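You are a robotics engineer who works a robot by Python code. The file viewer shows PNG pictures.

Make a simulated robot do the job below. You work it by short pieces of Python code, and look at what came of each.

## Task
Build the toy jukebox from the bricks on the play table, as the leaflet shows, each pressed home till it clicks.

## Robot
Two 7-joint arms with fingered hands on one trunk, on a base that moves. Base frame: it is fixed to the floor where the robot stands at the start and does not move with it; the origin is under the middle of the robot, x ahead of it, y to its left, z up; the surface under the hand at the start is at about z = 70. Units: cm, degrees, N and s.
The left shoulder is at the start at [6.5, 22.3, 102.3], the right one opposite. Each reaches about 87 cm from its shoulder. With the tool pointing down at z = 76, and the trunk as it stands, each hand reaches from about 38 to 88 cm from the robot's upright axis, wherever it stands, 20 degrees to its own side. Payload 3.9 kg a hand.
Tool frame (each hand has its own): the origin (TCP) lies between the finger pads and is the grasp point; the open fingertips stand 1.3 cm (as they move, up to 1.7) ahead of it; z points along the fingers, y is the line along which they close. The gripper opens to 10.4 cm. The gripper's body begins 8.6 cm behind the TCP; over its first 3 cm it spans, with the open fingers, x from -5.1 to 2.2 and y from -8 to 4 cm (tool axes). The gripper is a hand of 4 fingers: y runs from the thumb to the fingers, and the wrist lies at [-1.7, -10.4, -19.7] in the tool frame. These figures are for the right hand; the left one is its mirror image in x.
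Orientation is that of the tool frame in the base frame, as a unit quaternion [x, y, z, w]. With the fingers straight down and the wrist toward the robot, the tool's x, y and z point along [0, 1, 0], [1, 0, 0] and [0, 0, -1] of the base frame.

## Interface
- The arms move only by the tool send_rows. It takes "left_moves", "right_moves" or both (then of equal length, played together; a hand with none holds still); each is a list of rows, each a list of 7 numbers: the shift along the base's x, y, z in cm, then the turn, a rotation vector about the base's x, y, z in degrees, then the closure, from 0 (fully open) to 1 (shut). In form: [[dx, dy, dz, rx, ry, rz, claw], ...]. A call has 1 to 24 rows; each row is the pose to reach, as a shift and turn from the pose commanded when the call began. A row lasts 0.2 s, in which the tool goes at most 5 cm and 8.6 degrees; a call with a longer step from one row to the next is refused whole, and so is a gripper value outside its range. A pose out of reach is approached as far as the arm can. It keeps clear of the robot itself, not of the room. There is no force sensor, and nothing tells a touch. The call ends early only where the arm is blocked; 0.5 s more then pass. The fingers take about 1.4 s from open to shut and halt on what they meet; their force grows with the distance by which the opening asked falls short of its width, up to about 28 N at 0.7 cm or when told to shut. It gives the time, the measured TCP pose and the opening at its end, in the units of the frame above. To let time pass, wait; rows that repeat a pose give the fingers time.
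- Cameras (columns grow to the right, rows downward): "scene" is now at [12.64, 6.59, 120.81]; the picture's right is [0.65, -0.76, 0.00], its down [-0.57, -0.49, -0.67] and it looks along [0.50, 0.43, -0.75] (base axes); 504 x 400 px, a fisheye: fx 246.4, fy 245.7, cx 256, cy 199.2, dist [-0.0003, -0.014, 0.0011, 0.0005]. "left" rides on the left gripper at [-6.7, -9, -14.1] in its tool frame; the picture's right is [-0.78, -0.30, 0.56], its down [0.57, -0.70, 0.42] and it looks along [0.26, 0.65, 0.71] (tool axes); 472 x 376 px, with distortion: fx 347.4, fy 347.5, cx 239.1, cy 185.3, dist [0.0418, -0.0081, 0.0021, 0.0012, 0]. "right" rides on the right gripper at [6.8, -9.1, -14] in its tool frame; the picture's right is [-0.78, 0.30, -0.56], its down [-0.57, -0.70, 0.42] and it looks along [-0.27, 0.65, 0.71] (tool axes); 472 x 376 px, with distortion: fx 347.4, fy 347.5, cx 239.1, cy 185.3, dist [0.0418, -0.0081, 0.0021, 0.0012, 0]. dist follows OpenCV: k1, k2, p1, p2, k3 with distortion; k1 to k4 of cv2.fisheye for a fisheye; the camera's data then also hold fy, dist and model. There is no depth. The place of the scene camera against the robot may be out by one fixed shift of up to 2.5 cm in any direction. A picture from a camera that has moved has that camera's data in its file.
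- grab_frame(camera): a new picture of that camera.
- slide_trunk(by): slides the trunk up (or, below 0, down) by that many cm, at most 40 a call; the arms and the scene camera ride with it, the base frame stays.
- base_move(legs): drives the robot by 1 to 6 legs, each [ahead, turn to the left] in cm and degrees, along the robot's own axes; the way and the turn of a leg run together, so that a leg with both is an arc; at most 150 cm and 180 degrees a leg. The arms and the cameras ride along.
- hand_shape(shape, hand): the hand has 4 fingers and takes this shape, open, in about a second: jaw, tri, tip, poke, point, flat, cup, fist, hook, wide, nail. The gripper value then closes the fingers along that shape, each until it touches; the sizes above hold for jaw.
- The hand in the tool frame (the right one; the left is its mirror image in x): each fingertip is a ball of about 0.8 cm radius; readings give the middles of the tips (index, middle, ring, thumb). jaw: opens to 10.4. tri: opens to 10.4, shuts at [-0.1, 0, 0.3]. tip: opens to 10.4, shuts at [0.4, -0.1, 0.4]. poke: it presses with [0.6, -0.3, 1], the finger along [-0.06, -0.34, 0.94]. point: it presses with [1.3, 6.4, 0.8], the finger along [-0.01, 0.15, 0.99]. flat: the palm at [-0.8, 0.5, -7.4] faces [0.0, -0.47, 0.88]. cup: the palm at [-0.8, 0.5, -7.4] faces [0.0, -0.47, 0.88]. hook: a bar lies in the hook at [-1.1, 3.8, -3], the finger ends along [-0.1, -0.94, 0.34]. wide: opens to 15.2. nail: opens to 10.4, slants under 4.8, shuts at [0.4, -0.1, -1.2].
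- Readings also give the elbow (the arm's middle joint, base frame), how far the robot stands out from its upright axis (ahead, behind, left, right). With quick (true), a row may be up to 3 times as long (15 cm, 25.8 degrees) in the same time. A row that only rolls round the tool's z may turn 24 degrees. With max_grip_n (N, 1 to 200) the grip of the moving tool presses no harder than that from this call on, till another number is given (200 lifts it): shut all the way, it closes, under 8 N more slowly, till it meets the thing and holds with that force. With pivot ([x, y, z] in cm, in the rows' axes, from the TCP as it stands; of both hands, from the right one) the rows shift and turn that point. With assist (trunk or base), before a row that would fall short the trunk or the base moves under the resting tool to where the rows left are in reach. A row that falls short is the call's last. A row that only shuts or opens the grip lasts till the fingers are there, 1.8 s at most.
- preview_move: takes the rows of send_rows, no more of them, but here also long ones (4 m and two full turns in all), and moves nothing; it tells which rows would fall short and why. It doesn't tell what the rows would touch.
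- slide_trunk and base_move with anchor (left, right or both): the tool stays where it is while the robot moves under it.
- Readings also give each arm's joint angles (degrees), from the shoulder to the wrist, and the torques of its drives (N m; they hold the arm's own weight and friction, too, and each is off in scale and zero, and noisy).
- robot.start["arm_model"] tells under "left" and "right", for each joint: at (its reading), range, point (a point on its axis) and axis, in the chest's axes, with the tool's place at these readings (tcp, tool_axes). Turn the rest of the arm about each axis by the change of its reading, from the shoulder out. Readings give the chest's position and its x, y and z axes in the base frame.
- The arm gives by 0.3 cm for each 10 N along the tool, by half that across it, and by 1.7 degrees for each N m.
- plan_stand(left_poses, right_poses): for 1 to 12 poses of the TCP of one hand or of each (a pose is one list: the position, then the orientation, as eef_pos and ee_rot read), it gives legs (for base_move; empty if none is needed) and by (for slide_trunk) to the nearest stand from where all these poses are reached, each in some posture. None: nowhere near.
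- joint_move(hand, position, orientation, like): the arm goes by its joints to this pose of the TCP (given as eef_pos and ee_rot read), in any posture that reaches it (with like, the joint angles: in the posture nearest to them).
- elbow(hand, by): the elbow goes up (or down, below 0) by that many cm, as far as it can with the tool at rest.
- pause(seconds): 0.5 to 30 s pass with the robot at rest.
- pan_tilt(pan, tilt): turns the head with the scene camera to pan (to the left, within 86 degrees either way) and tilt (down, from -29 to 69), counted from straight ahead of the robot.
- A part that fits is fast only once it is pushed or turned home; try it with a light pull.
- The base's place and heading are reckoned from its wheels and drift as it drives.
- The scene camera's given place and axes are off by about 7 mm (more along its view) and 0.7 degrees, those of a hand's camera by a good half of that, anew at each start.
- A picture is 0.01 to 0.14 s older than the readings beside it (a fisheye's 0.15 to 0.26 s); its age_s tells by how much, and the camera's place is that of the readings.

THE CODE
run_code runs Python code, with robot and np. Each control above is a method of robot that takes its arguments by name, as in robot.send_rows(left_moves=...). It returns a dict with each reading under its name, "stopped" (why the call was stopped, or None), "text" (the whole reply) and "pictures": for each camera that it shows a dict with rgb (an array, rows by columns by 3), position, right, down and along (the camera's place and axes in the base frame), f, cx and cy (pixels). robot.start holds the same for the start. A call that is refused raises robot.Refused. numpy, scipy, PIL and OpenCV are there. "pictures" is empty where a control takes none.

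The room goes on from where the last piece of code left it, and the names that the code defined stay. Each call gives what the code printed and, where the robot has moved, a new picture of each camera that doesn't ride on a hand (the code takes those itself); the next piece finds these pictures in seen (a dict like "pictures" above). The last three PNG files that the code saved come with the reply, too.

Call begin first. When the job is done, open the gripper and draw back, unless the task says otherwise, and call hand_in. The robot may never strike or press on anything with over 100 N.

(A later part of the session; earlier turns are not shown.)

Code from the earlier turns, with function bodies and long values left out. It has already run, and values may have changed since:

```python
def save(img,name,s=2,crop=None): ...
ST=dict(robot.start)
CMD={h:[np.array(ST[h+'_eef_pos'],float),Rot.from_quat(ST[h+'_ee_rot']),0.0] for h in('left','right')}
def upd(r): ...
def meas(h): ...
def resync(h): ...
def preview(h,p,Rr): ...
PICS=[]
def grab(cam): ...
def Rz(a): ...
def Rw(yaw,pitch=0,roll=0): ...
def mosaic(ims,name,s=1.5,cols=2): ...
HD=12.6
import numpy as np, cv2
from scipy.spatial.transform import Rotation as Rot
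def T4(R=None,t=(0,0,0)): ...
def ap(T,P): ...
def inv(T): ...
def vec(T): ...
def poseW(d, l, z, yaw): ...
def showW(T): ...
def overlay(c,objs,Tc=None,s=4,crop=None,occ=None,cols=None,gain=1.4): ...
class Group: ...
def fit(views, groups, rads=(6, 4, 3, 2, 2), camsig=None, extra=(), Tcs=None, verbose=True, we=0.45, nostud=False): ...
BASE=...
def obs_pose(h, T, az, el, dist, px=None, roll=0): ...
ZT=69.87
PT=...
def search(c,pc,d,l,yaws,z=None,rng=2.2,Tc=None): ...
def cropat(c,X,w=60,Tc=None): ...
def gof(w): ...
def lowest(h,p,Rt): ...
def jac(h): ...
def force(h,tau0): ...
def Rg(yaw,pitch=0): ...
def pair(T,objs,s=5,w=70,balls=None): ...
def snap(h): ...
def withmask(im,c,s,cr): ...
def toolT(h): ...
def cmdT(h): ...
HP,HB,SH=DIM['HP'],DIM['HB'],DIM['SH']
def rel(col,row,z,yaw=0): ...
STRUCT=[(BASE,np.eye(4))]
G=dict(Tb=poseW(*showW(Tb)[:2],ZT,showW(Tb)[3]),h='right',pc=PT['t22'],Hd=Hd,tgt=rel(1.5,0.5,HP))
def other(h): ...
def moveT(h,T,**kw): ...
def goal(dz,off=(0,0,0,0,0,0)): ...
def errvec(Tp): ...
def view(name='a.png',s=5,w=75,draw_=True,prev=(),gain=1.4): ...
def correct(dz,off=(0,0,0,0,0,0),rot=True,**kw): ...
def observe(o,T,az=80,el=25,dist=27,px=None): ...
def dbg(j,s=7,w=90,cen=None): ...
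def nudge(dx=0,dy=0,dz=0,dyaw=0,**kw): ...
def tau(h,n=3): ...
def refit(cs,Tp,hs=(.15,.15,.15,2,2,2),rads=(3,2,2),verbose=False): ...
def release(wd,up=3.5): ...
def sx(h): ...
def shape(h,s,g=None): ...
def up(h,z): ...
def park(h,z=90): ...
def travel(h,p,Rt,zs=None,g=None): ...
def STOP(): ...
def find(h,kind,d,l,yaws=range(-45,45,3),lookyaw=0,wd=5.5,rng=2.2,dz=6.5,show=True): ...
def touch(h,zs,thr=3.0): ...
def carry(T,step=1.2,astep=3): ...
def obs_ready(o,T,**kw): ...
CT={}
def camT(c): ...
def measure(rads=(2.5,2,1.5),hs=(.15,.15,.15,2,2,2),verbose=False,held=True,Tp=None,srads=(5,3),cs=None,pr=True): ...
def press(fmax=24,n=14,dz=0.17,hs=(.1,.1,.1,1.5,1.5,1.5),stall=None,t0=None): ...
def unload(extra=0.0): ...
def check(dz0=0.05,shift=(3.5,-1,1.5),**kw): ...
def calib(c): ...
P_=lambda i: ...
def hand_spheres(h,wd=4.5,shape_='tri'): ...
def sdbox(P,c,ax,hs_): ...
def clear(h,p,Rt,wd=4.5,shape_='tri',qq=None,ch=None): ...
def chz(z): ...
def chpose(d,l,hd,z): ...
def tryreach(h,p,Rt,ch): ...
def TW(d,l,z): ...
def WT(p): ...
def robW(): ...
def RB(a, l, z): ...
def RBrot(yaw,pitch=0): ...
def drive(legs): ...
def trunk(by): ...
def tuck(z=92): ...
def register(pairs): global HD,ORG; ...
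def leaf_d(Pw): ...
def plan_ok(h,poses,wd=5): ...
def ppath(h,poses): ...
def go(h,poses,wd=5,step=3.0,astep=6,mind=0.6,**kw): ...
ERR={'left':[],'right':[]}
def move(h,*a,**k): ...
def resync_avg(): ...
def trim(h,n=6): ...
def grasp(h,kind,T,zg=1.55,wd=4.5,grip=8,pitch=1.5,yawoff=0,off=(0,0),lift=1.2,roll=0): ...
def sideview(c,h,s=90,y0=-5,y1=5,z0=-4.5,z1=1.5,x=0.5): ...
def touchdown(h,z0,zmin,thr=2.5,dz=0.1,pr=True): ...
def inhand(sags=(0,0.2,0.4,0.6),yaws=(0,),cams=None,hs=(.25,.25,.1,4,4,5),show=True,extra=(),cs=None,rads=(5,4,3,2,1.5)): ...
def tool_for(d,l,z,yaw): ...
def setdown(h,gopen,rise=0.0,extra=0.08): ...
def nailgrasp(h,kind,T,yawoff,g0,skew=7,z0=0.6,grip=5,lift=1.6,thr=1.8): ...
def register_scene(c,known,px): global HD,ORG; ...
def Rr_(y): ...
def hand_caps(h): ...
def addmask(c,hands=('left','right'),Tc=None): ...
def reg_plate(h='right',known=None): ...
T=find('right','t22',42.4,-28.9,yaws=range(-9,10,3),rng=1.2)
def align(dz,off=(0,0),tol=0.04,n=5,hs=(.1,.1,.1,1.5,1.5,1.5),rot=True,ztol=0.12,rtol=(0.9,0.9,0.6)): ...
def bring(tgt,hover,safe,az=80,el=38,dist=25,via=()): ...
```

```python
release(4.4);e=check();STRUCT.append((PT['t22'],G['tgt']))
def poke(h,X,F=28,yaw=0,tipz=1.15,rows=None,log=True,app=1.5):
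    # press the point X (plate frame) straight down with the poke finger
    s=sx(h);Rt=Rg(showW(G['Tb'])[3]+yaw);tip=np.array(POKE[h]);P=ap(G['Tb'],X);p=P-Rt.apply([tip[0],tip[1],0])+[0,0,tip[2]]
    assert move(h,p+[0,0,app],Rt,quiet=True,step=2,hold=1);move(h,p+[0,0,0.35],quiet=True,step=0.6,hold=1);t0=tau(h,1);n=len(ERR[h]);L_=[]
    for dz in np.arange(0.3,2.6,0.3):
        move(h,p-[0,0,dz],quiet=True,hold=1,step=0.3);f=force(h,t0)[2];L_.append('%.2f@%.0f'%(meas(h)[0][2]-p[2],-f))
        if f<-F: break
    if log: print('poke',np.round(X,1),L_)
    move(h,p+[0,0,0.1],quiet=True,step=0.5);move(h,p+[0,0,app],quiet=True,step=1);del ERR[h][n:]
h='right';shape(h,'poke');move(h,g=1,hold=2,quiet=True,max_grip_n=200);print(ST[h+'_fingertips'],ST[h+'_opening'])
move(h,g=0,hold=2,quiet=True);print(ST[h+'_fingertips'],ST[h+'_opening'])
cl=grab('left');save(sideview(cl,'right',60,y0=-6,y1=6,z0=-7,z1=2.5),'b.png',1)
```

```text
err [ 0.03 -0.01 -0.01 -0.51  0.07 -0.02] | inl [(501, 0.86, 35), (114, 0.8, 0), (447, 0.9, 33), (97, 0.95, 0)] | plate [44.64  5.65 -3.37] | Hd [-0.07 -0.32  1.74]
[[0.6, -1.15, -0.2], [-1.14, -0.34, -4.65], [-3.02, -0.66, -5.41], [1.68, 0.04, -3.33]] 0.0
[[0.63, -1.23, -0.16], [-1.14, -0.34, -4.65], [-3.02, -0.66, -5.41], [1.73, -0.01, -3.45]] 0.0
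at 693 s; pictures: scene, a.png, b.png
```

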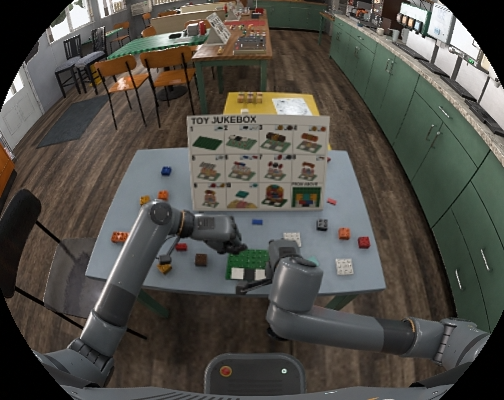

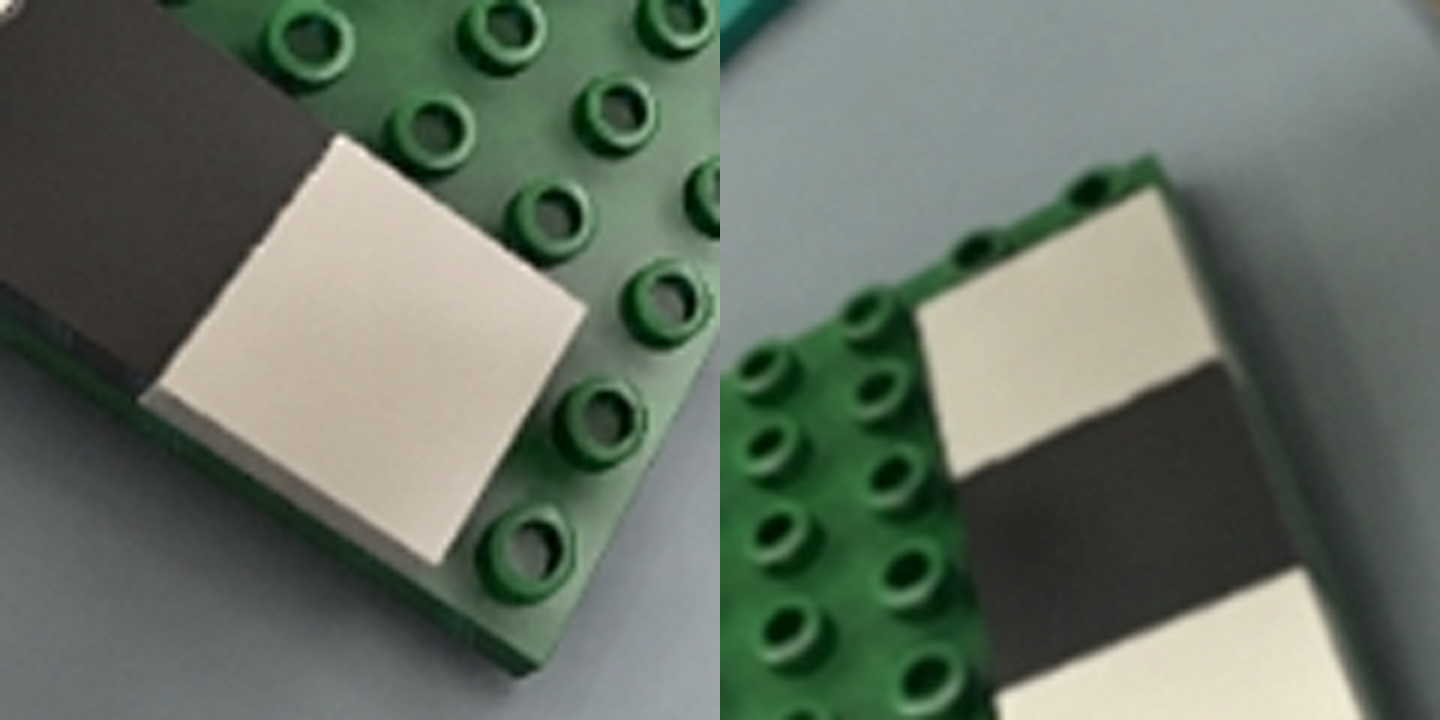

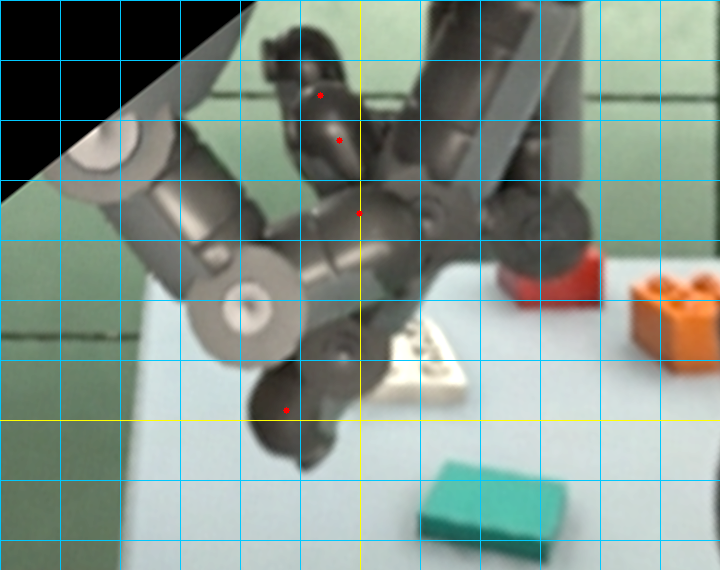

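```python
def tpress(h,X,F=28,yaw=0,app=1.2,g=0.97,tipz=1.5,rough=0.35):
    Rt=Rg(showW(G['Tb'])[3]+yaw,1.0);p=ap(G['Tb'],X)+[0,0,tipz]
    if ST[h+'_shape']!='tri' or abs(CMD[h][2]-g)>1e-3: shape(h,'tri');move(h,g=g,hold=2,quiet=True,max_grip_n=200)
    assert move(h,p+[0,0,app],Rt,quiet=True,step=2,hold=1);move(h,p+[0,0,rough],quiet=True,step=0.6,hold=1);t0=tau(h,1);n=len(ERR[h]);L_=[]
    for dz in np.arange(0.0,2.6,0.25):
        move(h,p-[0,0,dz],quiet=True,hold=1,step=0.3);f=force(h,t0)[2];L_.append('%.2f@%.0f'%(meas(h)[0][2]-p[2],-f))
        if f<-F: break
    print('tpress',np.round(X,1),' '.join(L_))
    move(h,p+[0,0,0.1],quiet=True,step=0.5);move(h,p+[0,0,app],quiet=True,step=1);del ERR[h][n:]
def top(col,row,z): return [(col-3.5)*1.6,(row-2.5)*1.6,z]
def replate(o=None,pr=True):
    cs=[snap('right'),snap('left')];g=Group(STRUCT,G['Tb'],[.5,.5,0,0,0,2]);r=fit(cs,[g],rads=(6,4,3,2),camsig=[.08,.08,.08,.2,.2,.2],verbose=False);G['Tb']=g.T
    if pr: print('plate',showW(g.T)[[0,1,3]],[(i[2],round(i[3],2),i[5]) for i in r['info']])
    return cs,r
for col in(5.5,3.5,1.5):
    tpress('right',top(col,0.5,2*HP),F=28);replate()
up('right',ZT+8)
```

```text
tpress [ 3.2 -3.2  1.3] -0.01@0 -0.01@4 -0.02@8 -0.05@12 -0.08@16 -0.07@22 -0.05@26 -0.10@32
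plate [44.66  5.87 -3.49] [(611, 0.92, 25), (575, 0.81, 30)]
tpress [ 0.  -3.2  1.3] -0.11@2 -0.12@5 -0.06@11 -0.06@15 -0.22@18 -0.22@21 -0.24@26 -0.25@31
plate [44.74  6.02 -3.46] [(451, 0.63, 0), (415, 0.59, 0)]
STOPPED stopped in row 2 (right hand): the arm was blocked; the commanded pose is now the measured one
["right joints allow a turn about the tool's z of: [50.0, -120.0]", 'trunk travel left (down, up): [-62.4, 31.6]', 'stopped in row 2 (right hand): the arm was blocked; the commanded pose is now the measured one'] [15.8, 19.4, -73.6, 103.5, -22.7, -81.6, 88.0]
tpress [-3.2 -3.2  1.3] 0.50@6 0.46@8 0.29@9 0.01@11 -0.02@13 -0.15@14 -0.38@14 -0.33@19 -0.34@23 -0.36@-8 -0.34@33
plate [44.75  6.02 -4.53] [(196, 0.57, 0), (192, 0.69, 0)]
at 735 s; pictures: scene
```

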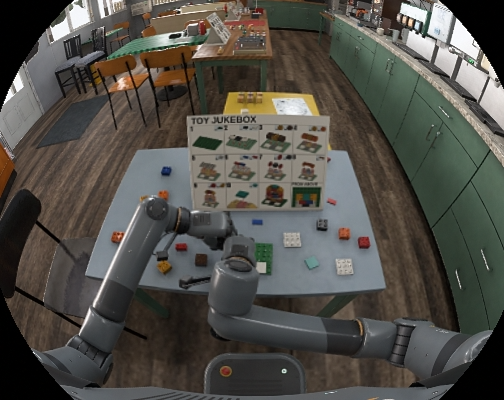

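```python
print(WT(meas('left')[0]),WT(CMD['left'][0]),WT(meas('right')[0]))
old=PICS[-6:]
move('right',TW(41,-4,82),Rg(0),g=gof(6),quiet=True);resync('left');move('left',CMD['left'][0]+Rz(HD).apply([0,5,3]),quiet=True)
cs=[snap('right'),snap('left')]
objs=[(pc,G['Tb']@T) for pc,T in STRUCT]
mosaic([overlay(c,[],s=1.1) for c in old[2:]+cs],'a.png',1,2)
```

```text
[47.35 10.17 76.87] [46.22  9.29 76.86] [41.67  9.4  77.64]
at 737 s; pictures: scene, a.png
```

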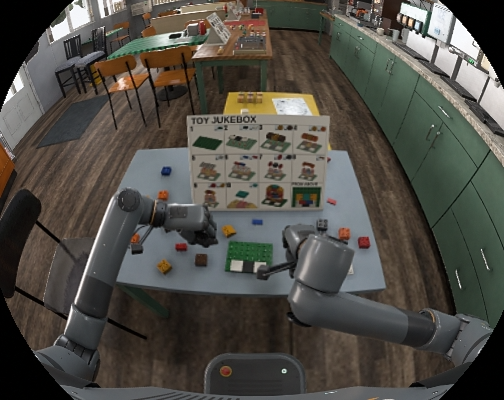

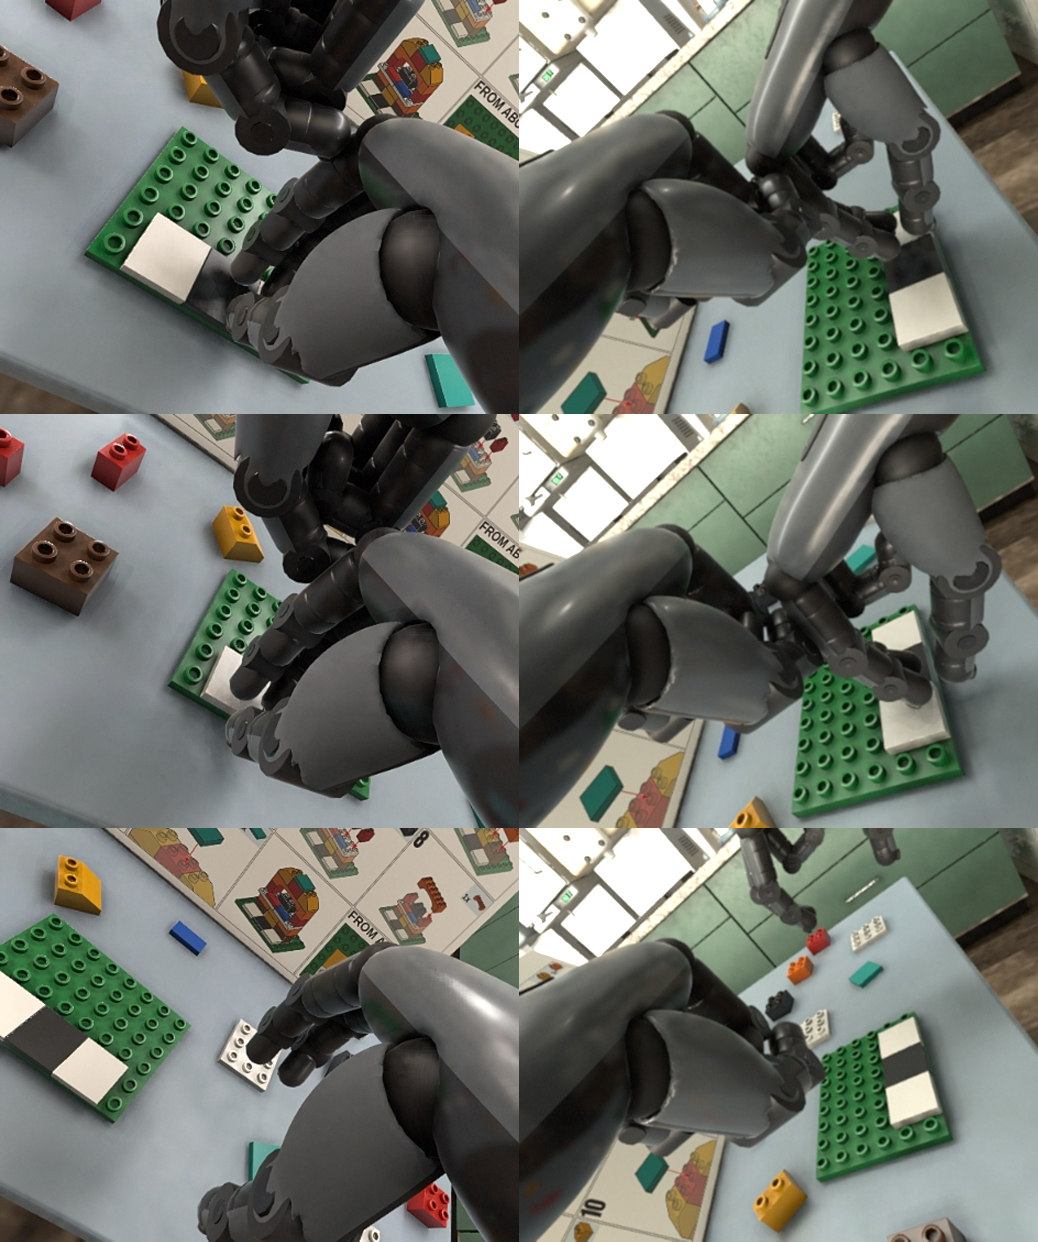

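```python
def hs_world(h,p,Rt,g=None):
    g=CMD[h][2] if g is None else g;sh=ST[h+'_shape'];wd=max(ST[h+'_opening'],10.4*(1-g))
    S=hand_spheres(h,wd,'fist' if sh=='fist' else 'tri')
    if sh=='nail': S[:34,1]+=np.sign(S[:34,1])*0.9*(S[:34,2]>-3.5);S[:34,2]-=1.2*(S[:34,2]>-1)
    return p+Rt.apply(S[:,:3]),S[:,3]
def hh(h,p,Rt,g=None,po=None):
    o=other(h);A,ra=hs_world(h,p,Rt,g);B,rb=hs_world(o,*(po or (CMD[o][0],CMD[o][1])))
    return (np.linalg.norm(A[:,None]-B[None],axis=2)-ra[:,None]-rb[None]).min()
_move1=move
def move(h,p=None,Rr=None,g=None,**k):
    p1=CMD[h][0] if p is None else np.array(p,float);R1=CMD[h][1] if Rr is None else Rr;p0,R0_=CMD[h][0],CMD[h][1]
    rv=(R1*R0_.inv()).as_rotvec();d=[hh(h,p0+(p1-p0)*t,Rot.from_rotvec(rv*t)*R0_,g) for t in np.linspace(0,1,8)]
    assert min(d[1:])>min(1.0,d[0]-0.01),('hands too close',np.round(d,1))
    return _move1(h,p,Rr,g,**k)
Tt=TW(41.2,2.7,ZT+2.3)
for az,el,dist,px in[(80,38,25,(350,200)),(80,38,25,(390,215)),(80,38,26,(380,200)),(70,38,25,(380,200)),(80,38,28,(370,200)),(90,38,26,(380,200))]:
    p,Ro,x=obs_pose('left',Tt-[0,0,1.3],az,el,dist,px=px);print(az,el,dist,px,WT(p),[hh('right',Tt+Rz(HD).apply([0,dl,0]),Rg(-3),gof(3),po=(p,Ro)).round(1) for dl in(0,3.2,6.4)],lowest('left',p,Ro).round(1))
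c=cs[0];s,d,l,y=search(c,BASE,46.5,6,np.arange(-9,1,1),rng=2.5);print(s,d,l,y);G['Tb']=poseW(d,l,ZT,y);cs,r=replate()
mosaic([overlay(c,[(pc,G['Tb']@T) for pc,T in STRUCT],Tc=Tc,s=3,crop=cropat(c,G['Tb'][:3,3],120)) for c,Tc in zip(cs,r['Tc'])],'a.png',1,2)
```

```text
80 38 25 (350, 200) [46.34  9.41 76.6 ] [np.float64(1.9), np.float64(-1.1), np.float64(-1.7)] 75.6
80 38 25 (390, 215) [47.45  9.32 77.86] [np.float64(2.6), np.float64(-0.5), np.float64(-1.4)] 76.4
80 38 26 (380, 200) [47.27 10.52 77.82] [np.float64(3.6), np.float64(0.5), np.float64(-1.6)] 76.6
70 38 25 (380, 200) [46.09 10.71 77.2 ] [np.float64(3.3), np.float64(0.4), np.float64(-1.6)] 76.0
80 38 28 (370, 200) [46.65 11.95 78.86] [np.float64(5.1), np.float64(2.2), np.float64(-0.4)] 77.7
90 38 26 (380, 200) [48.54  9.34 77.82] [np.float64(3.0), np.float64(0.1), np.float64(-0.7)] 76.6
2.444656727803713 46.7 5.8000000000000025 -4
plate [46.89  5.87 -4.47] [(518, 0.91, 33), (603, 0.84, 35)]
at 737 s; pictures: a.png
```

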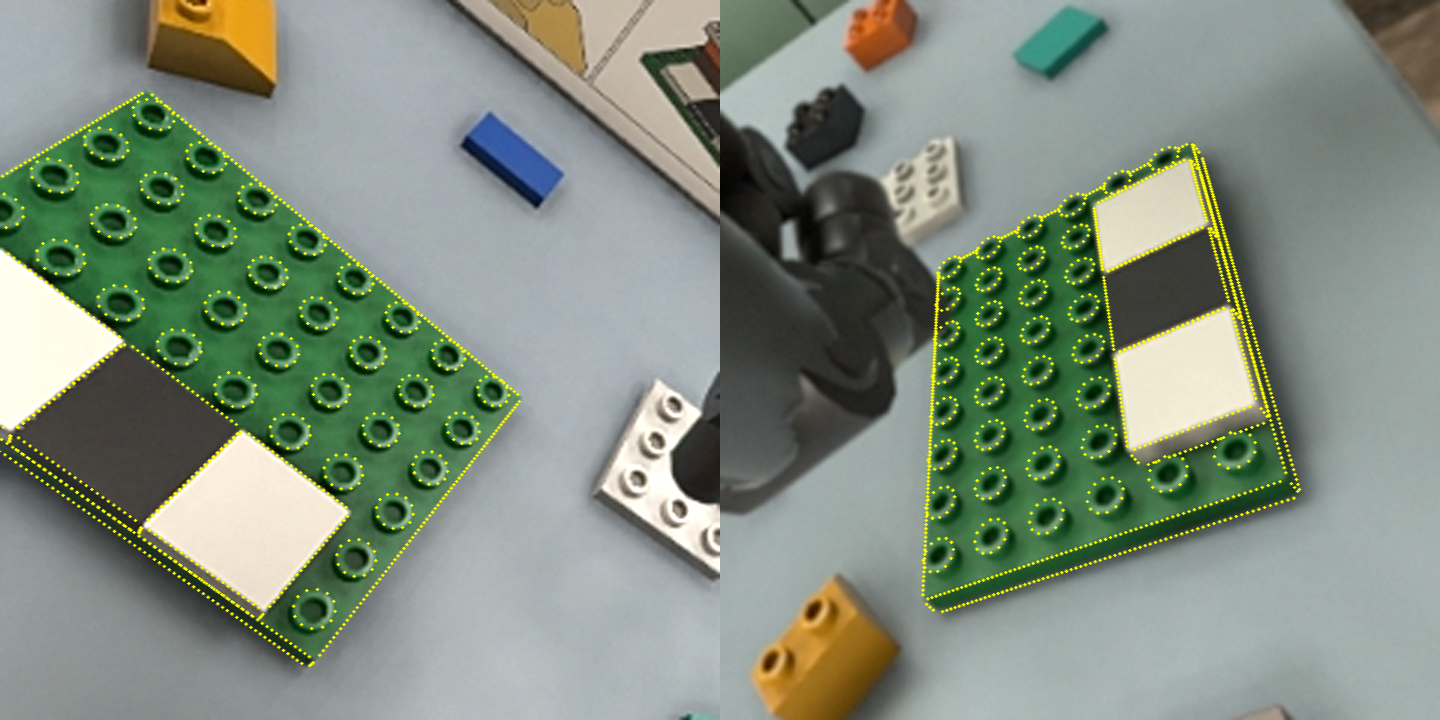

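```python
for k in(0,2,4):
    c=old[k];s,d,l,y=search(c,BASE,45.8,5.8,np.arange(-7,0,1),rng=2.0)
    g=Group(STRUCT,poseW(d,l,ZT,y),[.5,.5,0,0,0,2]);r=fit(old[k:k+2],[g],rads=(6,4,3,2),camsig=[.08,.08,.08,.2,.2,.2],verbose=False);print(k,showW(g.T)[[0,1,3]],[(i[2],round(i[3],2),i[5]) for i in r['info']],'right tcp',WT(c['tp']),'left tcp',WT(old[k+1]['tp']))
def audit(cs,idx=None,pr=True):
    out={}
    for i in(idx or range(1,len(STRUCT))):
        gs=Group([s for j,s in enumerate(STRUCT) if j!=i],G['Tb'],[.3,.3,0,0,0,1]);gp=Group([(STRUCT[i][0],np.eye(4))],G['Tb']@STRUCT[i][1]@T4(None,[0,0,0.05]),[.05,.05,.2,1,1,.7])
        r=fit(cs,[gs,gp],rads=(3,2,1.5),camsig=[.08,.08,.08,.2,.2,.2],verbose=False);out[i]=vec(inv(gs.T@STRUCT[i][1])@gp.T)
        if pr: print(i,STRUCT[i][0].kind,out[i],[(j[2],j[5]) for j in r['info'] if j[1]==1])
    return out
audit(cs)
```

```text
0 [44.66  5.88 -3.49] [(611, 0.91, 25), (575, 0.81, 30)] right tcp [41.24  2.49 73.9 ] left tcp [46.3   9.35 76.79]
2 [45.24  6.03 -3.56] [(429, 0.93, 18), (401, 0.88, 24)] right tcp [41.37  5.79 73.67] left tcp [46.41  9.6  77.13]
4 [46.96  5.87 -4.4 ] [(280, 0.75, 9), (442, 0.9, 20)] right tcp [41.65  9.24 73.55] left tcp [47.56 10.33 77.2 ]
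1 tile [-0.03 -0.02  0.04 -0.65  0.28  0.07] [(43, 0), (114, 0)]
2 tile [-0.04 -0.    0.04 -0.26 -0.32 -0.3 ] [(116, 0), (91, 0)]
3 tile [ 0.   -0.   -0.   -0.52  0.08 -0.03] [(91, 0), (97, 0)]
at 737 s; pictures: none, as the robot has not moved
```

```python
def opx(o): return (380,200) if o=='left' else (98,200)
def observe(o,T,az=80,el=38,dist=26,px=None):
    p,Ro,x=obs_pose(o,T,az if o=='left' else -az,el,dist,px=px or opx(o))
    t=preview(o,p,Ro)
    if not t.startswith('every'): print(t[:200]);return False
    assert lowest(o,p,Ro)>ZT+3.0,lowest(o,p,Ro);assert clear(o,p,Ro,0,'fist')[0]>1.5
    return move(o,p,Ro,hold=1,quiet=True)
def obs_ready(o,T,az=80,el=38,dist=26,px=None):
    shape(o,'fist',1);p,Ro,x=obs_pose(o,T,az if o=='left' else -az,el,dist,px=px or opx(o))
    assert move(o,p+Rz(HD).apply([-3,-sx(o)*6,4]),Ro,quiet=True)
    return observe(o,T,az,el,dist,px)
def park(h,z=86):
    o=CMD[h][0]+Rz(HD).apply([0,-sx(h)*4,0]);o[2]=max(o[2],ZT+12,STOP()+6);move(h,o,quiet=True)
    return move(h,TW(47,-sx(h)*30+4,z),Rw(HD+sx(h)*25),quiet=True)
def bring(tgt,hover,safe,az=80,el=38,dist=26,via=(),px=None):
    h=G['h'];G['tgt']=tgt;T=cmdT(h)@G['Hd'];Tg=goal(hover);zs=max(ZT+safe,Tg[2,3])
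    move(h,CMD[h][0]+[0,0,max(0,zs-T[2,3])],step=0.8,quiet=True)
    Tg2=Tg.copy();Tg2[2,3]=zs;P=[Tv@inv(G['Hd']) for Tv in list(via)+[Tg2]]
    go(h,[(M[:3,3],Rot.from_matrix(M[:3,:3])) for M in P],wd=4,step=1.5,astep=3.5)
    carry(Tg,step=0.7);print('opening',ST[h+'_opening'])
    assert obs_ready(other(h),goal(0.3+G['pc'].h/2)[:3,3],az=az,el=el,dist=dist,px=px)
    measure(srads=(7,5,3));measure(cs=G['cs'])
park('right');up('left',ZT+12);move('left',TW(44,23,82),Rg(0),quiet=True)
T=find('left','b22',45.5,18.8,yaws=range(-9,10,3),rng=1.2,show=False)
grasp('left','b22',T,zg=1.85,wd=4.5,grip=20,pitch=0)
inhand(sags=(-0.1,0.1),yaws=(0,))
```

```text
view 0 grp 0: 128 edge pts inl 0.84 med 0.35 | 4 studs med 0.11
  located [45.34 19.4  69.87  0.45] score 3.05
trim [-0.08 -0.03  0.06] down: z 1.84 F [ 0.2 -0.2 -0.3]
closed 2.41 [[-0.9, 1.93, 0.45], [1.12, 1.87, 0.4], [2.96, -0.66, -6.14], [-0.01, -2.18, 0.33]]
lifted 2.47 [[-0.9, 1.93, 0.45], [1.12, 1.87, 0.4], [2.96, -0.56, -6.44], [-0.05, -2.3, 0.26]]
  start -0.1 0 score 122 [-0.01 -0.03  1.83] [ 2.68 -0.38 -0.05]
  start 0.1 0 score 114 [0.03 0.03 1.92] [ 2.63 -0.25 -0.16]
at 753 s; pictures: scene, h.png
```

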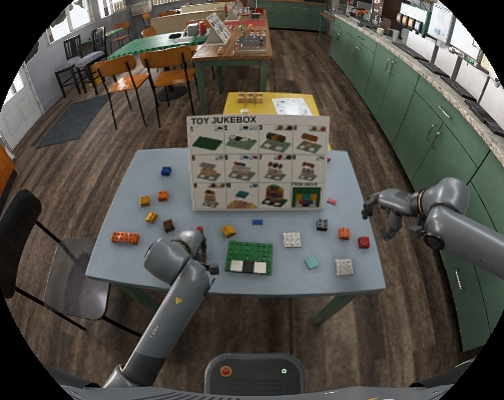

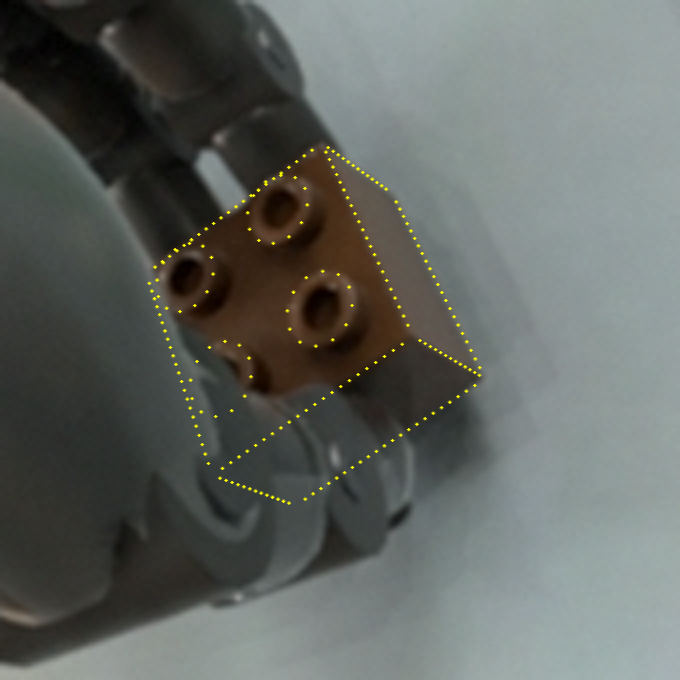

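```python
bring(rel(1.5,2.5,HP),1.3,2.3)
align(0.85,(0,0.05),tol=0.06);align(0.55,(0,0.015),tol=0.035);view()
```

```text
preview: every row is in reach
left at [47.04  9.11 74.07] q [ -2.  12. -42. 109. -15. -70.  38.] elbow [ 8. 31. 88.] min clear 11.4 arm clear 11.4
opening 2.47
err [ 0.1  -0.11  1.4  -0.21  0.04  0.01] | inl [(522, 0.81, 22), (98, 0.81, 3), (232, 0.79, 23), (77, 0.88, 4)] | plate [46.93  5.83 -4.59] | Hd [-0.04 -0.12  1.77]
err [ 0.1  -0.11  1.4  -0.3   0.07  0.03] | inl [(522, 0.81, 22), (98, 0.79, 3), (232, 0.78, 23), (77, 0.88, 4)] | plate [46.92  5.82 -4.58] | Hd [-0.04 -0.12  1.77]
err [-0.06  0.    0.88 -0.41 -0.13 -0.8 ] | inl [(517, 0.81, 22), (88, 0.77, 3), (227, 0.78, 22), (73, 0.84, 4)] | plate [46.89  5.83 -4.54] | Hd [-0.   -0.11  1.78]
err [-0.05  0.01  0.82 -0.6   0.39  0.19] | inl [(519, 0.81, 22), (88, 0.77, 3), (229, 0.72, 22), (66, 0.88, 4)] | plate [46.9   5.77 -4.54] | Hd [ 0.01 -0.12  1.78]
err [-0.05  0.02  0.61 -0.67  0.6   0.41] | inl [(518, 0.8, 22), (81, 0.64, 3), (226, 0.75, 22), (72, 0.88, 4)] | plate [46.93  5.77 -4.6 ] | Hd [ 0.01 -0.12  1.79]
err [-0.06  0.02  0.62 -0.58  0.69  0.43] | inl [(511, 0.8, 22), (72, 0.62, 3), (226, 0.76, 22), (74, 0.85, 4)] | plate [46.93  5.77 -4.59] | Hd [ 0.01 -0.12  1.79]
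err [-0.03 -0.16  0.52 -0.47  0.83  2.63] | inl [(390, 0.73, 10), (74, 0.69, 3), (226, 0.79, 21), (55, 0.89, 0)] | plate [47.1   5.79 -4.83] | Hd [-0.02 -0.12  1.83]
err [ 0.09 -0.1   0.58 -0.64  1.04  0.33] | inl [(426, 0.82, 0), (79, 0.72, 3), (221, 0.85, 20), (56, 0.8, 0)] | plate [47.07  5.79 -4.66] | Hd [-0.09 -0.21  1.68]
err [ 0.    0.21  0.58 -0.34 -0.03  0.07] | inl [(523, 0.82, 22), (78, 0.71, 3), (222, 0.8, 21), (68, 0.91, 4)] | plate [46.94  5.78 -4.59] | Hd [-0.05 -0.13  1.77]
at 768 s; pictures: scene, a.png
```

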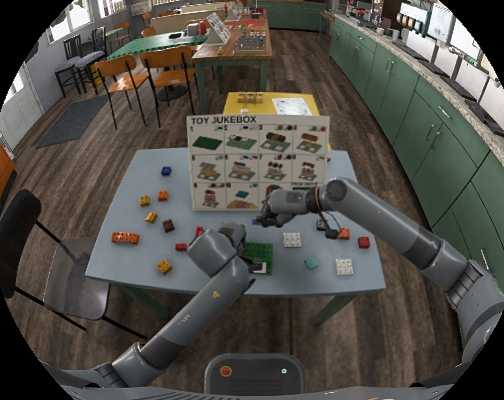

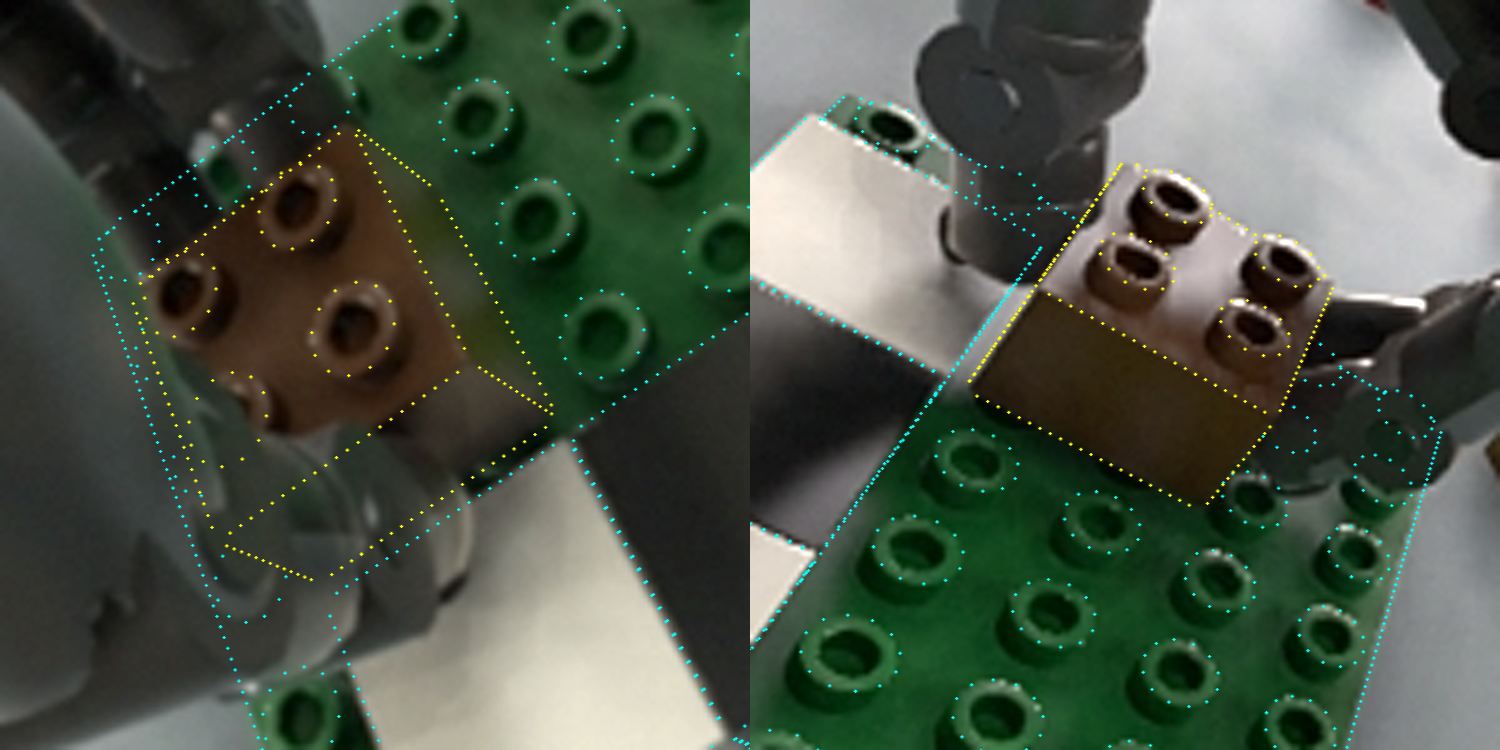

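```python
def measure(rads=(2.5,2,1.5),hs=(.15,.15,.15,2,2,2),verbose=False,held=True,Tp=None,srads=(7,4),cs=None,pr=True):
    h=G['h'];cs=cs or [snap(h),snap(other(h))];csig=[.09,.09,.09,.2,.2,.2]
    T0=camT(cs[0])@inv(CT[h])@G['Hd'] if Tp is None else Tp
    gs=Group(STRUCT,G['Tb'],[.5,.5,0,0,0,2])
    r=fit(cs,[gs],rads=srads,camsig=csig,extra=[(G['pc'],T0)],verbose=False,we=0.06)
    r=fit(cs,[gs],rads=(2.5,),camsig=csig,extra=[(G['pc'],T0)],verbose=False,xc0=r['x'][6:],we=0.3)
    T0=r['Tc'][0]@inv(CT[h])@G['Hd'] if Tp is None else gs.T@inv(G['Tb'])@T0
    gp=Group([(G['pc'],np.eye(4))],T0,hs)
    r=fit(cs,[gs,gp],rads=rads,camsig=csig,verbose=verbose,xc0=r['x'][6:],we=0.38)
    G['Tb']=gs.T;G['Tp']=gp.T;G['cs']=cs;G['r']=r
    if held: G['Hd']=CT[h]@inv(r['Tc'][0])@gp.T
    e=errvec(gp.T)
    if pr: print('err',e,'| inl',[(i[2],round(i[3],2),i[5]) for i in r['info']],'| plate',showW(gs.T)[[0,1,3]],'| Hd',G['Hd'][:3,3])
    return e
measure(cs=G['cs']);Hs=G['Hd'].copy()
for k in(8,6,4,2):
    G['Hd']=Hs.copy();measure(cs=PICS[len(PICS)-k:len(PICS)-k+2])
align(0.55,(0,0.015),tol=0.035)
```

```text
err [-0.    0.22  0.57 -0.37  0.01  0.08] | inl [(513, 0.83, 22), (78, 0.69, 3), (222, 0.76, 21), (69, 0.88, 4)] | plate [46.95  5.78 -4.61] | Hd [-0.04 -0.13  1.78]
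err [-0.06  0.02  0.61 -0.57  0.66  0.5 ] | inl [(504, 0.81, 22), (72, 0.58, 3), (226, 0.73, 22), (75, 0.79, 4)] | plate [46.91  5.77 -4.58] | Hd [ 0.01 -0.12  1.79]
err [-0.01  0.02  0.5  -0.79  0.92  2.2 ] | inl [(493, 0.82, 22), (85, 0.72, 3), (226, 0.73, 21), (75, 0.76, 4)] | plate [46.9   5.83 -4.59] | Hd [-0.04 -0.14  1.79]
err [ 0.03  0.17  0.51 -0.46  1.09  0.27] | inl [(491, 0.82, 22), (78, 0.77, 3), (221, 0.7, 20), (67, 0.67, 4)] | plate [46.9   5.78 -4.61] | Hd [-0.04 -0.13  1.78]
err [-0.    0.22  0.57 -0.37  0.01  0.08] | inl [(513, 0.83, 22), (78, 0.69, 3), (222, 0.76, 21), (69, 0.88, 4)] | plate [46.95  5.79 -4.61] | Hd [-0.04 -0.13  1.78]
err [-0.    0.13  0.56 -0.19 -0.14 -0.14] | inl [(499, 0.88, 22), (75, 0.63, 3), (223, 0.75, 20), (67, 0.81, 4)] | plate [46.95  5.78 -4.64] | Hd [-0.04 -0.12  1.78]
err [ 0.    0.02  0.54 -0.47  0.   -0.11] | inl [(505, 0.87, 22), (80, 0.69, 3), (225, 0.67, 21), (61, 0.89, 4)] | plate [46.92  5.76 -4.63] | Hd [-0.04 -0.14  1.77]
at 769 s; pictures: scene
```

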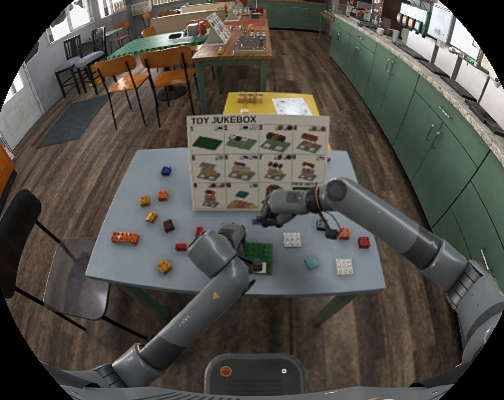

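```python
e=press(stall=(16,0.34),fmax=22);view()
```

```text
F [-0.6  0.1 -0.6] z 2.91 cmd 2.82 op 2.38 err [-0.05  0.07  0.44  0.79  0.11 -1.4 ] Hdz 1.81
F [ 0.8 -0.4 -3.9] z 2.68 cmd 2.65 op 2.34 err [-0.05  0.07  0.44  0.79  0.6  -1.63] Hdz 1.79
F [ 1.4  0.3 -6.1] z 2.65 cmd 2.48 op 2.36 err [-0.06  0.08  0.42  0.34  0.88 -1.48] Hdz 1.77
F [ 1.9 -1.2 -9.3] z 2.68 cmd 2.31 op 2.43 err [-0.06  0.08  0.39 -0.45  1.11 -1.68] Hdz 1.75
F [  3.7  -0.9 -12.4] z 2.66 cmd 2.14 op 2.42 err [-0.05  0.08  0.39 -0.74  0.98 -1.84] Hdz 1.73
F [  6.   -2.  -17.6] z 2.64 cmd 1.97 op 2.45 err [-0.05  0.07  0.39 -0.72  1.19 -1.95] Hdz 1.72
stalled
at 773 s; pictures: scene, a.png
```

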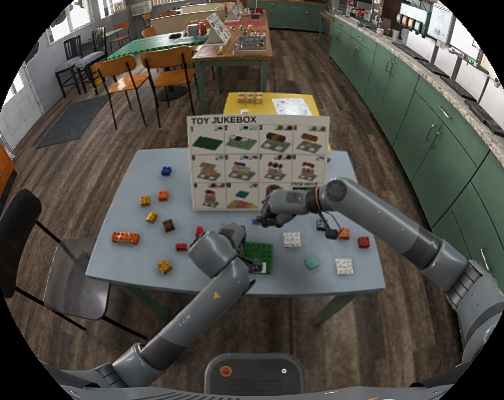

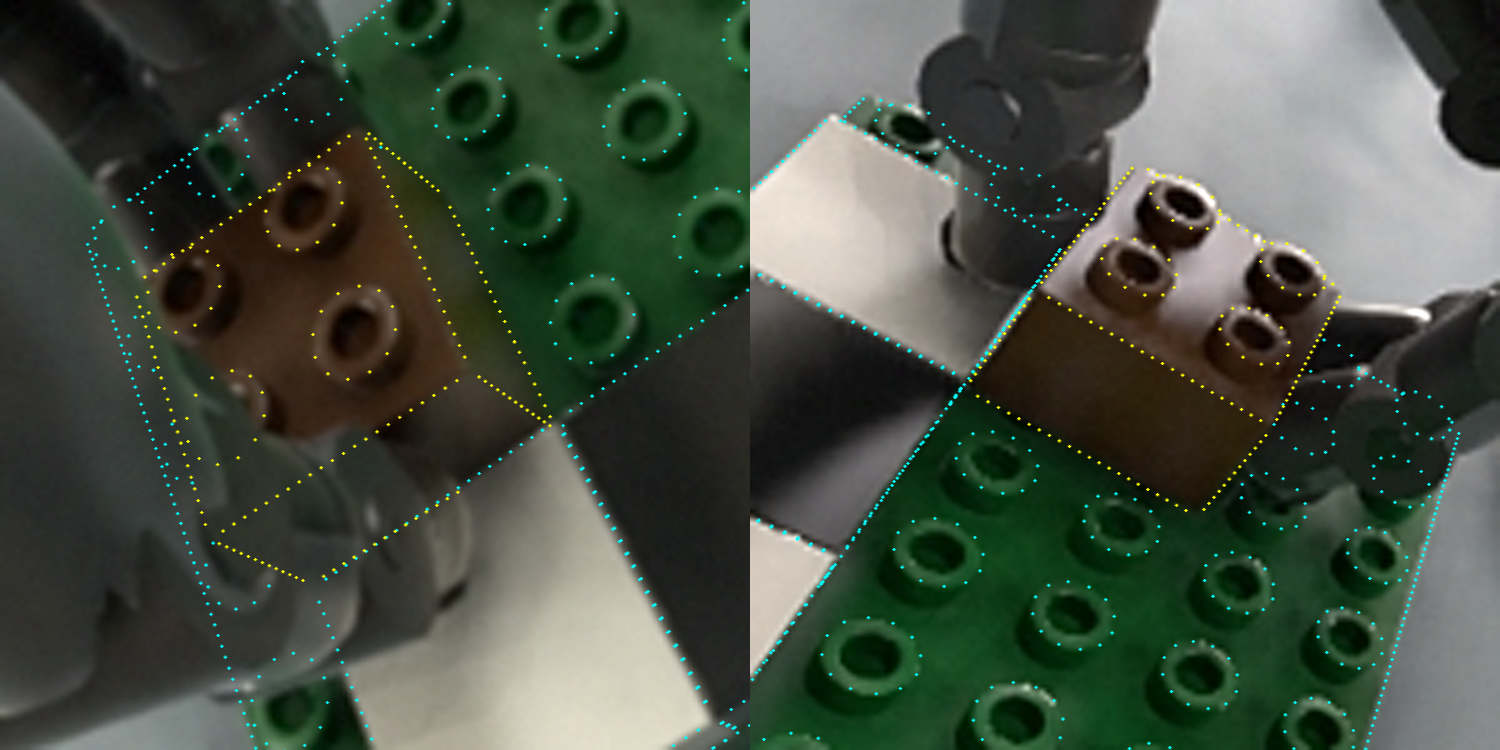

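```python
unload(0.45)
def hdyaw(): return Rot.from_matrix(np.diag([-1,1,-1])@G['Hd'][:3,:3]).as_euler('xyz',degrees=True)
for i in range(5):
    e=measure(pr=False);print(ST['time'],e,ST['left_opening'],G['Hd'][:3,3],hdyaw());upd(robot.pause(seconds=0.6))
for i in range(4):
    nudge(dz=0.1*(-1)**i);e=measure(pr=False);print(ST['time'],e,ST['left_opening'],G['Hd'][:3,3],hdyaw())
```

```text
774.2 [ 0.01  0.07  0.7   0.54  0.12 -0.42] 2.45 [-0.02 -0.1   1.8 ] [0.17 1.29 3.01]
774.8 [ 0.    0.08  0.73  0.66  0.01 -0.34] 2.45 [-0.03 -0.1   1.8 ] [0.27 1.2  3.05]
775.4 [ 0.    0.07  0.73  0.42 -0.04 -0.35] 2.45 [-0.03 -0.11  1.79] [0.03 1.14 3.04]
776.0 [ 0.01  0.08  0.73  0.62 -0.16 -0.37] 2.45 [-0.03 -0.1   1.79] [0.23 1.02 3.01]
776.6 [ 0.    0.08  0.73  0.68 -0.02 -0.35] 2.45 [-0.03 -0.1   1.79] [0.28 1.16 3.04]
777.7 [ 0.01  0.08  0.72  0.63 -0.1  -0.34] 2.45 [-0.04 -0.1   1.8 ] [0.24 1.08 3.06]
778.2 [ 0.01  0.08  0.72  0.65 -0.06 -0.32] 2.45 [-0.03 -0.1   1.79] [0.26 1.12 3.08]
778.7 [ 0.    0.08  0.72  0.72 -0.02 -0.31] 2.45 [-0.03 -0.1   1.79] [0.33 1.16 3.08]
779.2 [-0.01  0.1   0.73  0.47 -0.14 -0.85] 2.46 [-0.02 -0.08  1.79] [0.07 1.04 2.54]
at 779 s; pictures: scene
```

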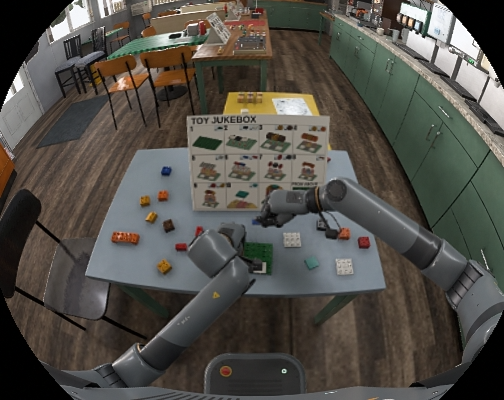

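```python
def hop(dx=0,dy=0,dz=0,dyaw=0,upz=0.5,**kw):
    # small correction made by way of a lift, so that the last motion is always a descent
    h=G['h'];c=G['Tp'][:3,3];d=G['Tb'][:3,:3]@np.array([dx,dy,dz]);D=T4(None,c+d)@T4(Rz(dyaw))@T4(None,-c);T=D@cmdT(h)
    Tu=T.copy();Tu[2,3]=max(T[2,3],CMD[h][0][2])+upz;moveT(h,Tu,quiet=True,step=0.6,**kw);moveT(h,T,quiet=True,step=0.3,hold=1)
hop(max_grip_n=10)
for dx,dy in[(0,0),(0,0),(0,0.05),(0,0),(0,-0.05),(0.05,0),(-0.05,0),(0,0)]:
    hop(dx,dy);e=measure(pr=False);print(dx,dy,e,ST['left_opening'],G['Hd'][:3,3],hdyaw())
```

```text
0 0 [ 0.01  0.04  0.65 -0.66  0.09 -1.27] 2.49 [-0.02 -0.1   1.81] [-1.05  1.24  2.11]
0 0 [ 0.02  0.06  0.67 -0.71 -0.09 -1.2 ] 2.49 [-0.02 -0.1   1.82] [-1.11  1.08  2.19]
0 0.05 [ 0.03  0.1   0.69 -0.53 -1.12 -0.34] 2.56 [-0.07 -0.11  1.8 ] [-0.93  0.12  3.08]
0 0 [-0.    0.16  0.72 -0.3  -1.32 -0.39] 2.56 [-0.08 -0.09  1.8 ] [-0.69 -0.12  3.03]
0 -0.05 [ 0.01  0.08  0.63 -0.37 -1.29 -0.23] 2.56 [-0.08 -0.1   1.79] [-0.77 -0.09  3.18]
0.05 0 [ 0.09  0.03  0.65 -0.57 -0.3  -0.87] 2.51 [-0.03 -0.11  1.8 ] [-0.94  0.91  2.52]
-0.05 0 [ 0.02  0.11  0.62 -0.58 -0.16 -0.81] 2.51 [-0.03 -0.12  1.8 ] [-0.99  0.98  2.58]
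0 0 [-0.02  0.02  0.68 -0.68 -0.08 -0.9 ] 2.51 [-0.02 -0.12  1.8 ] [-1.12  1.13  2.52]
at 792 s; pictures: scene
```

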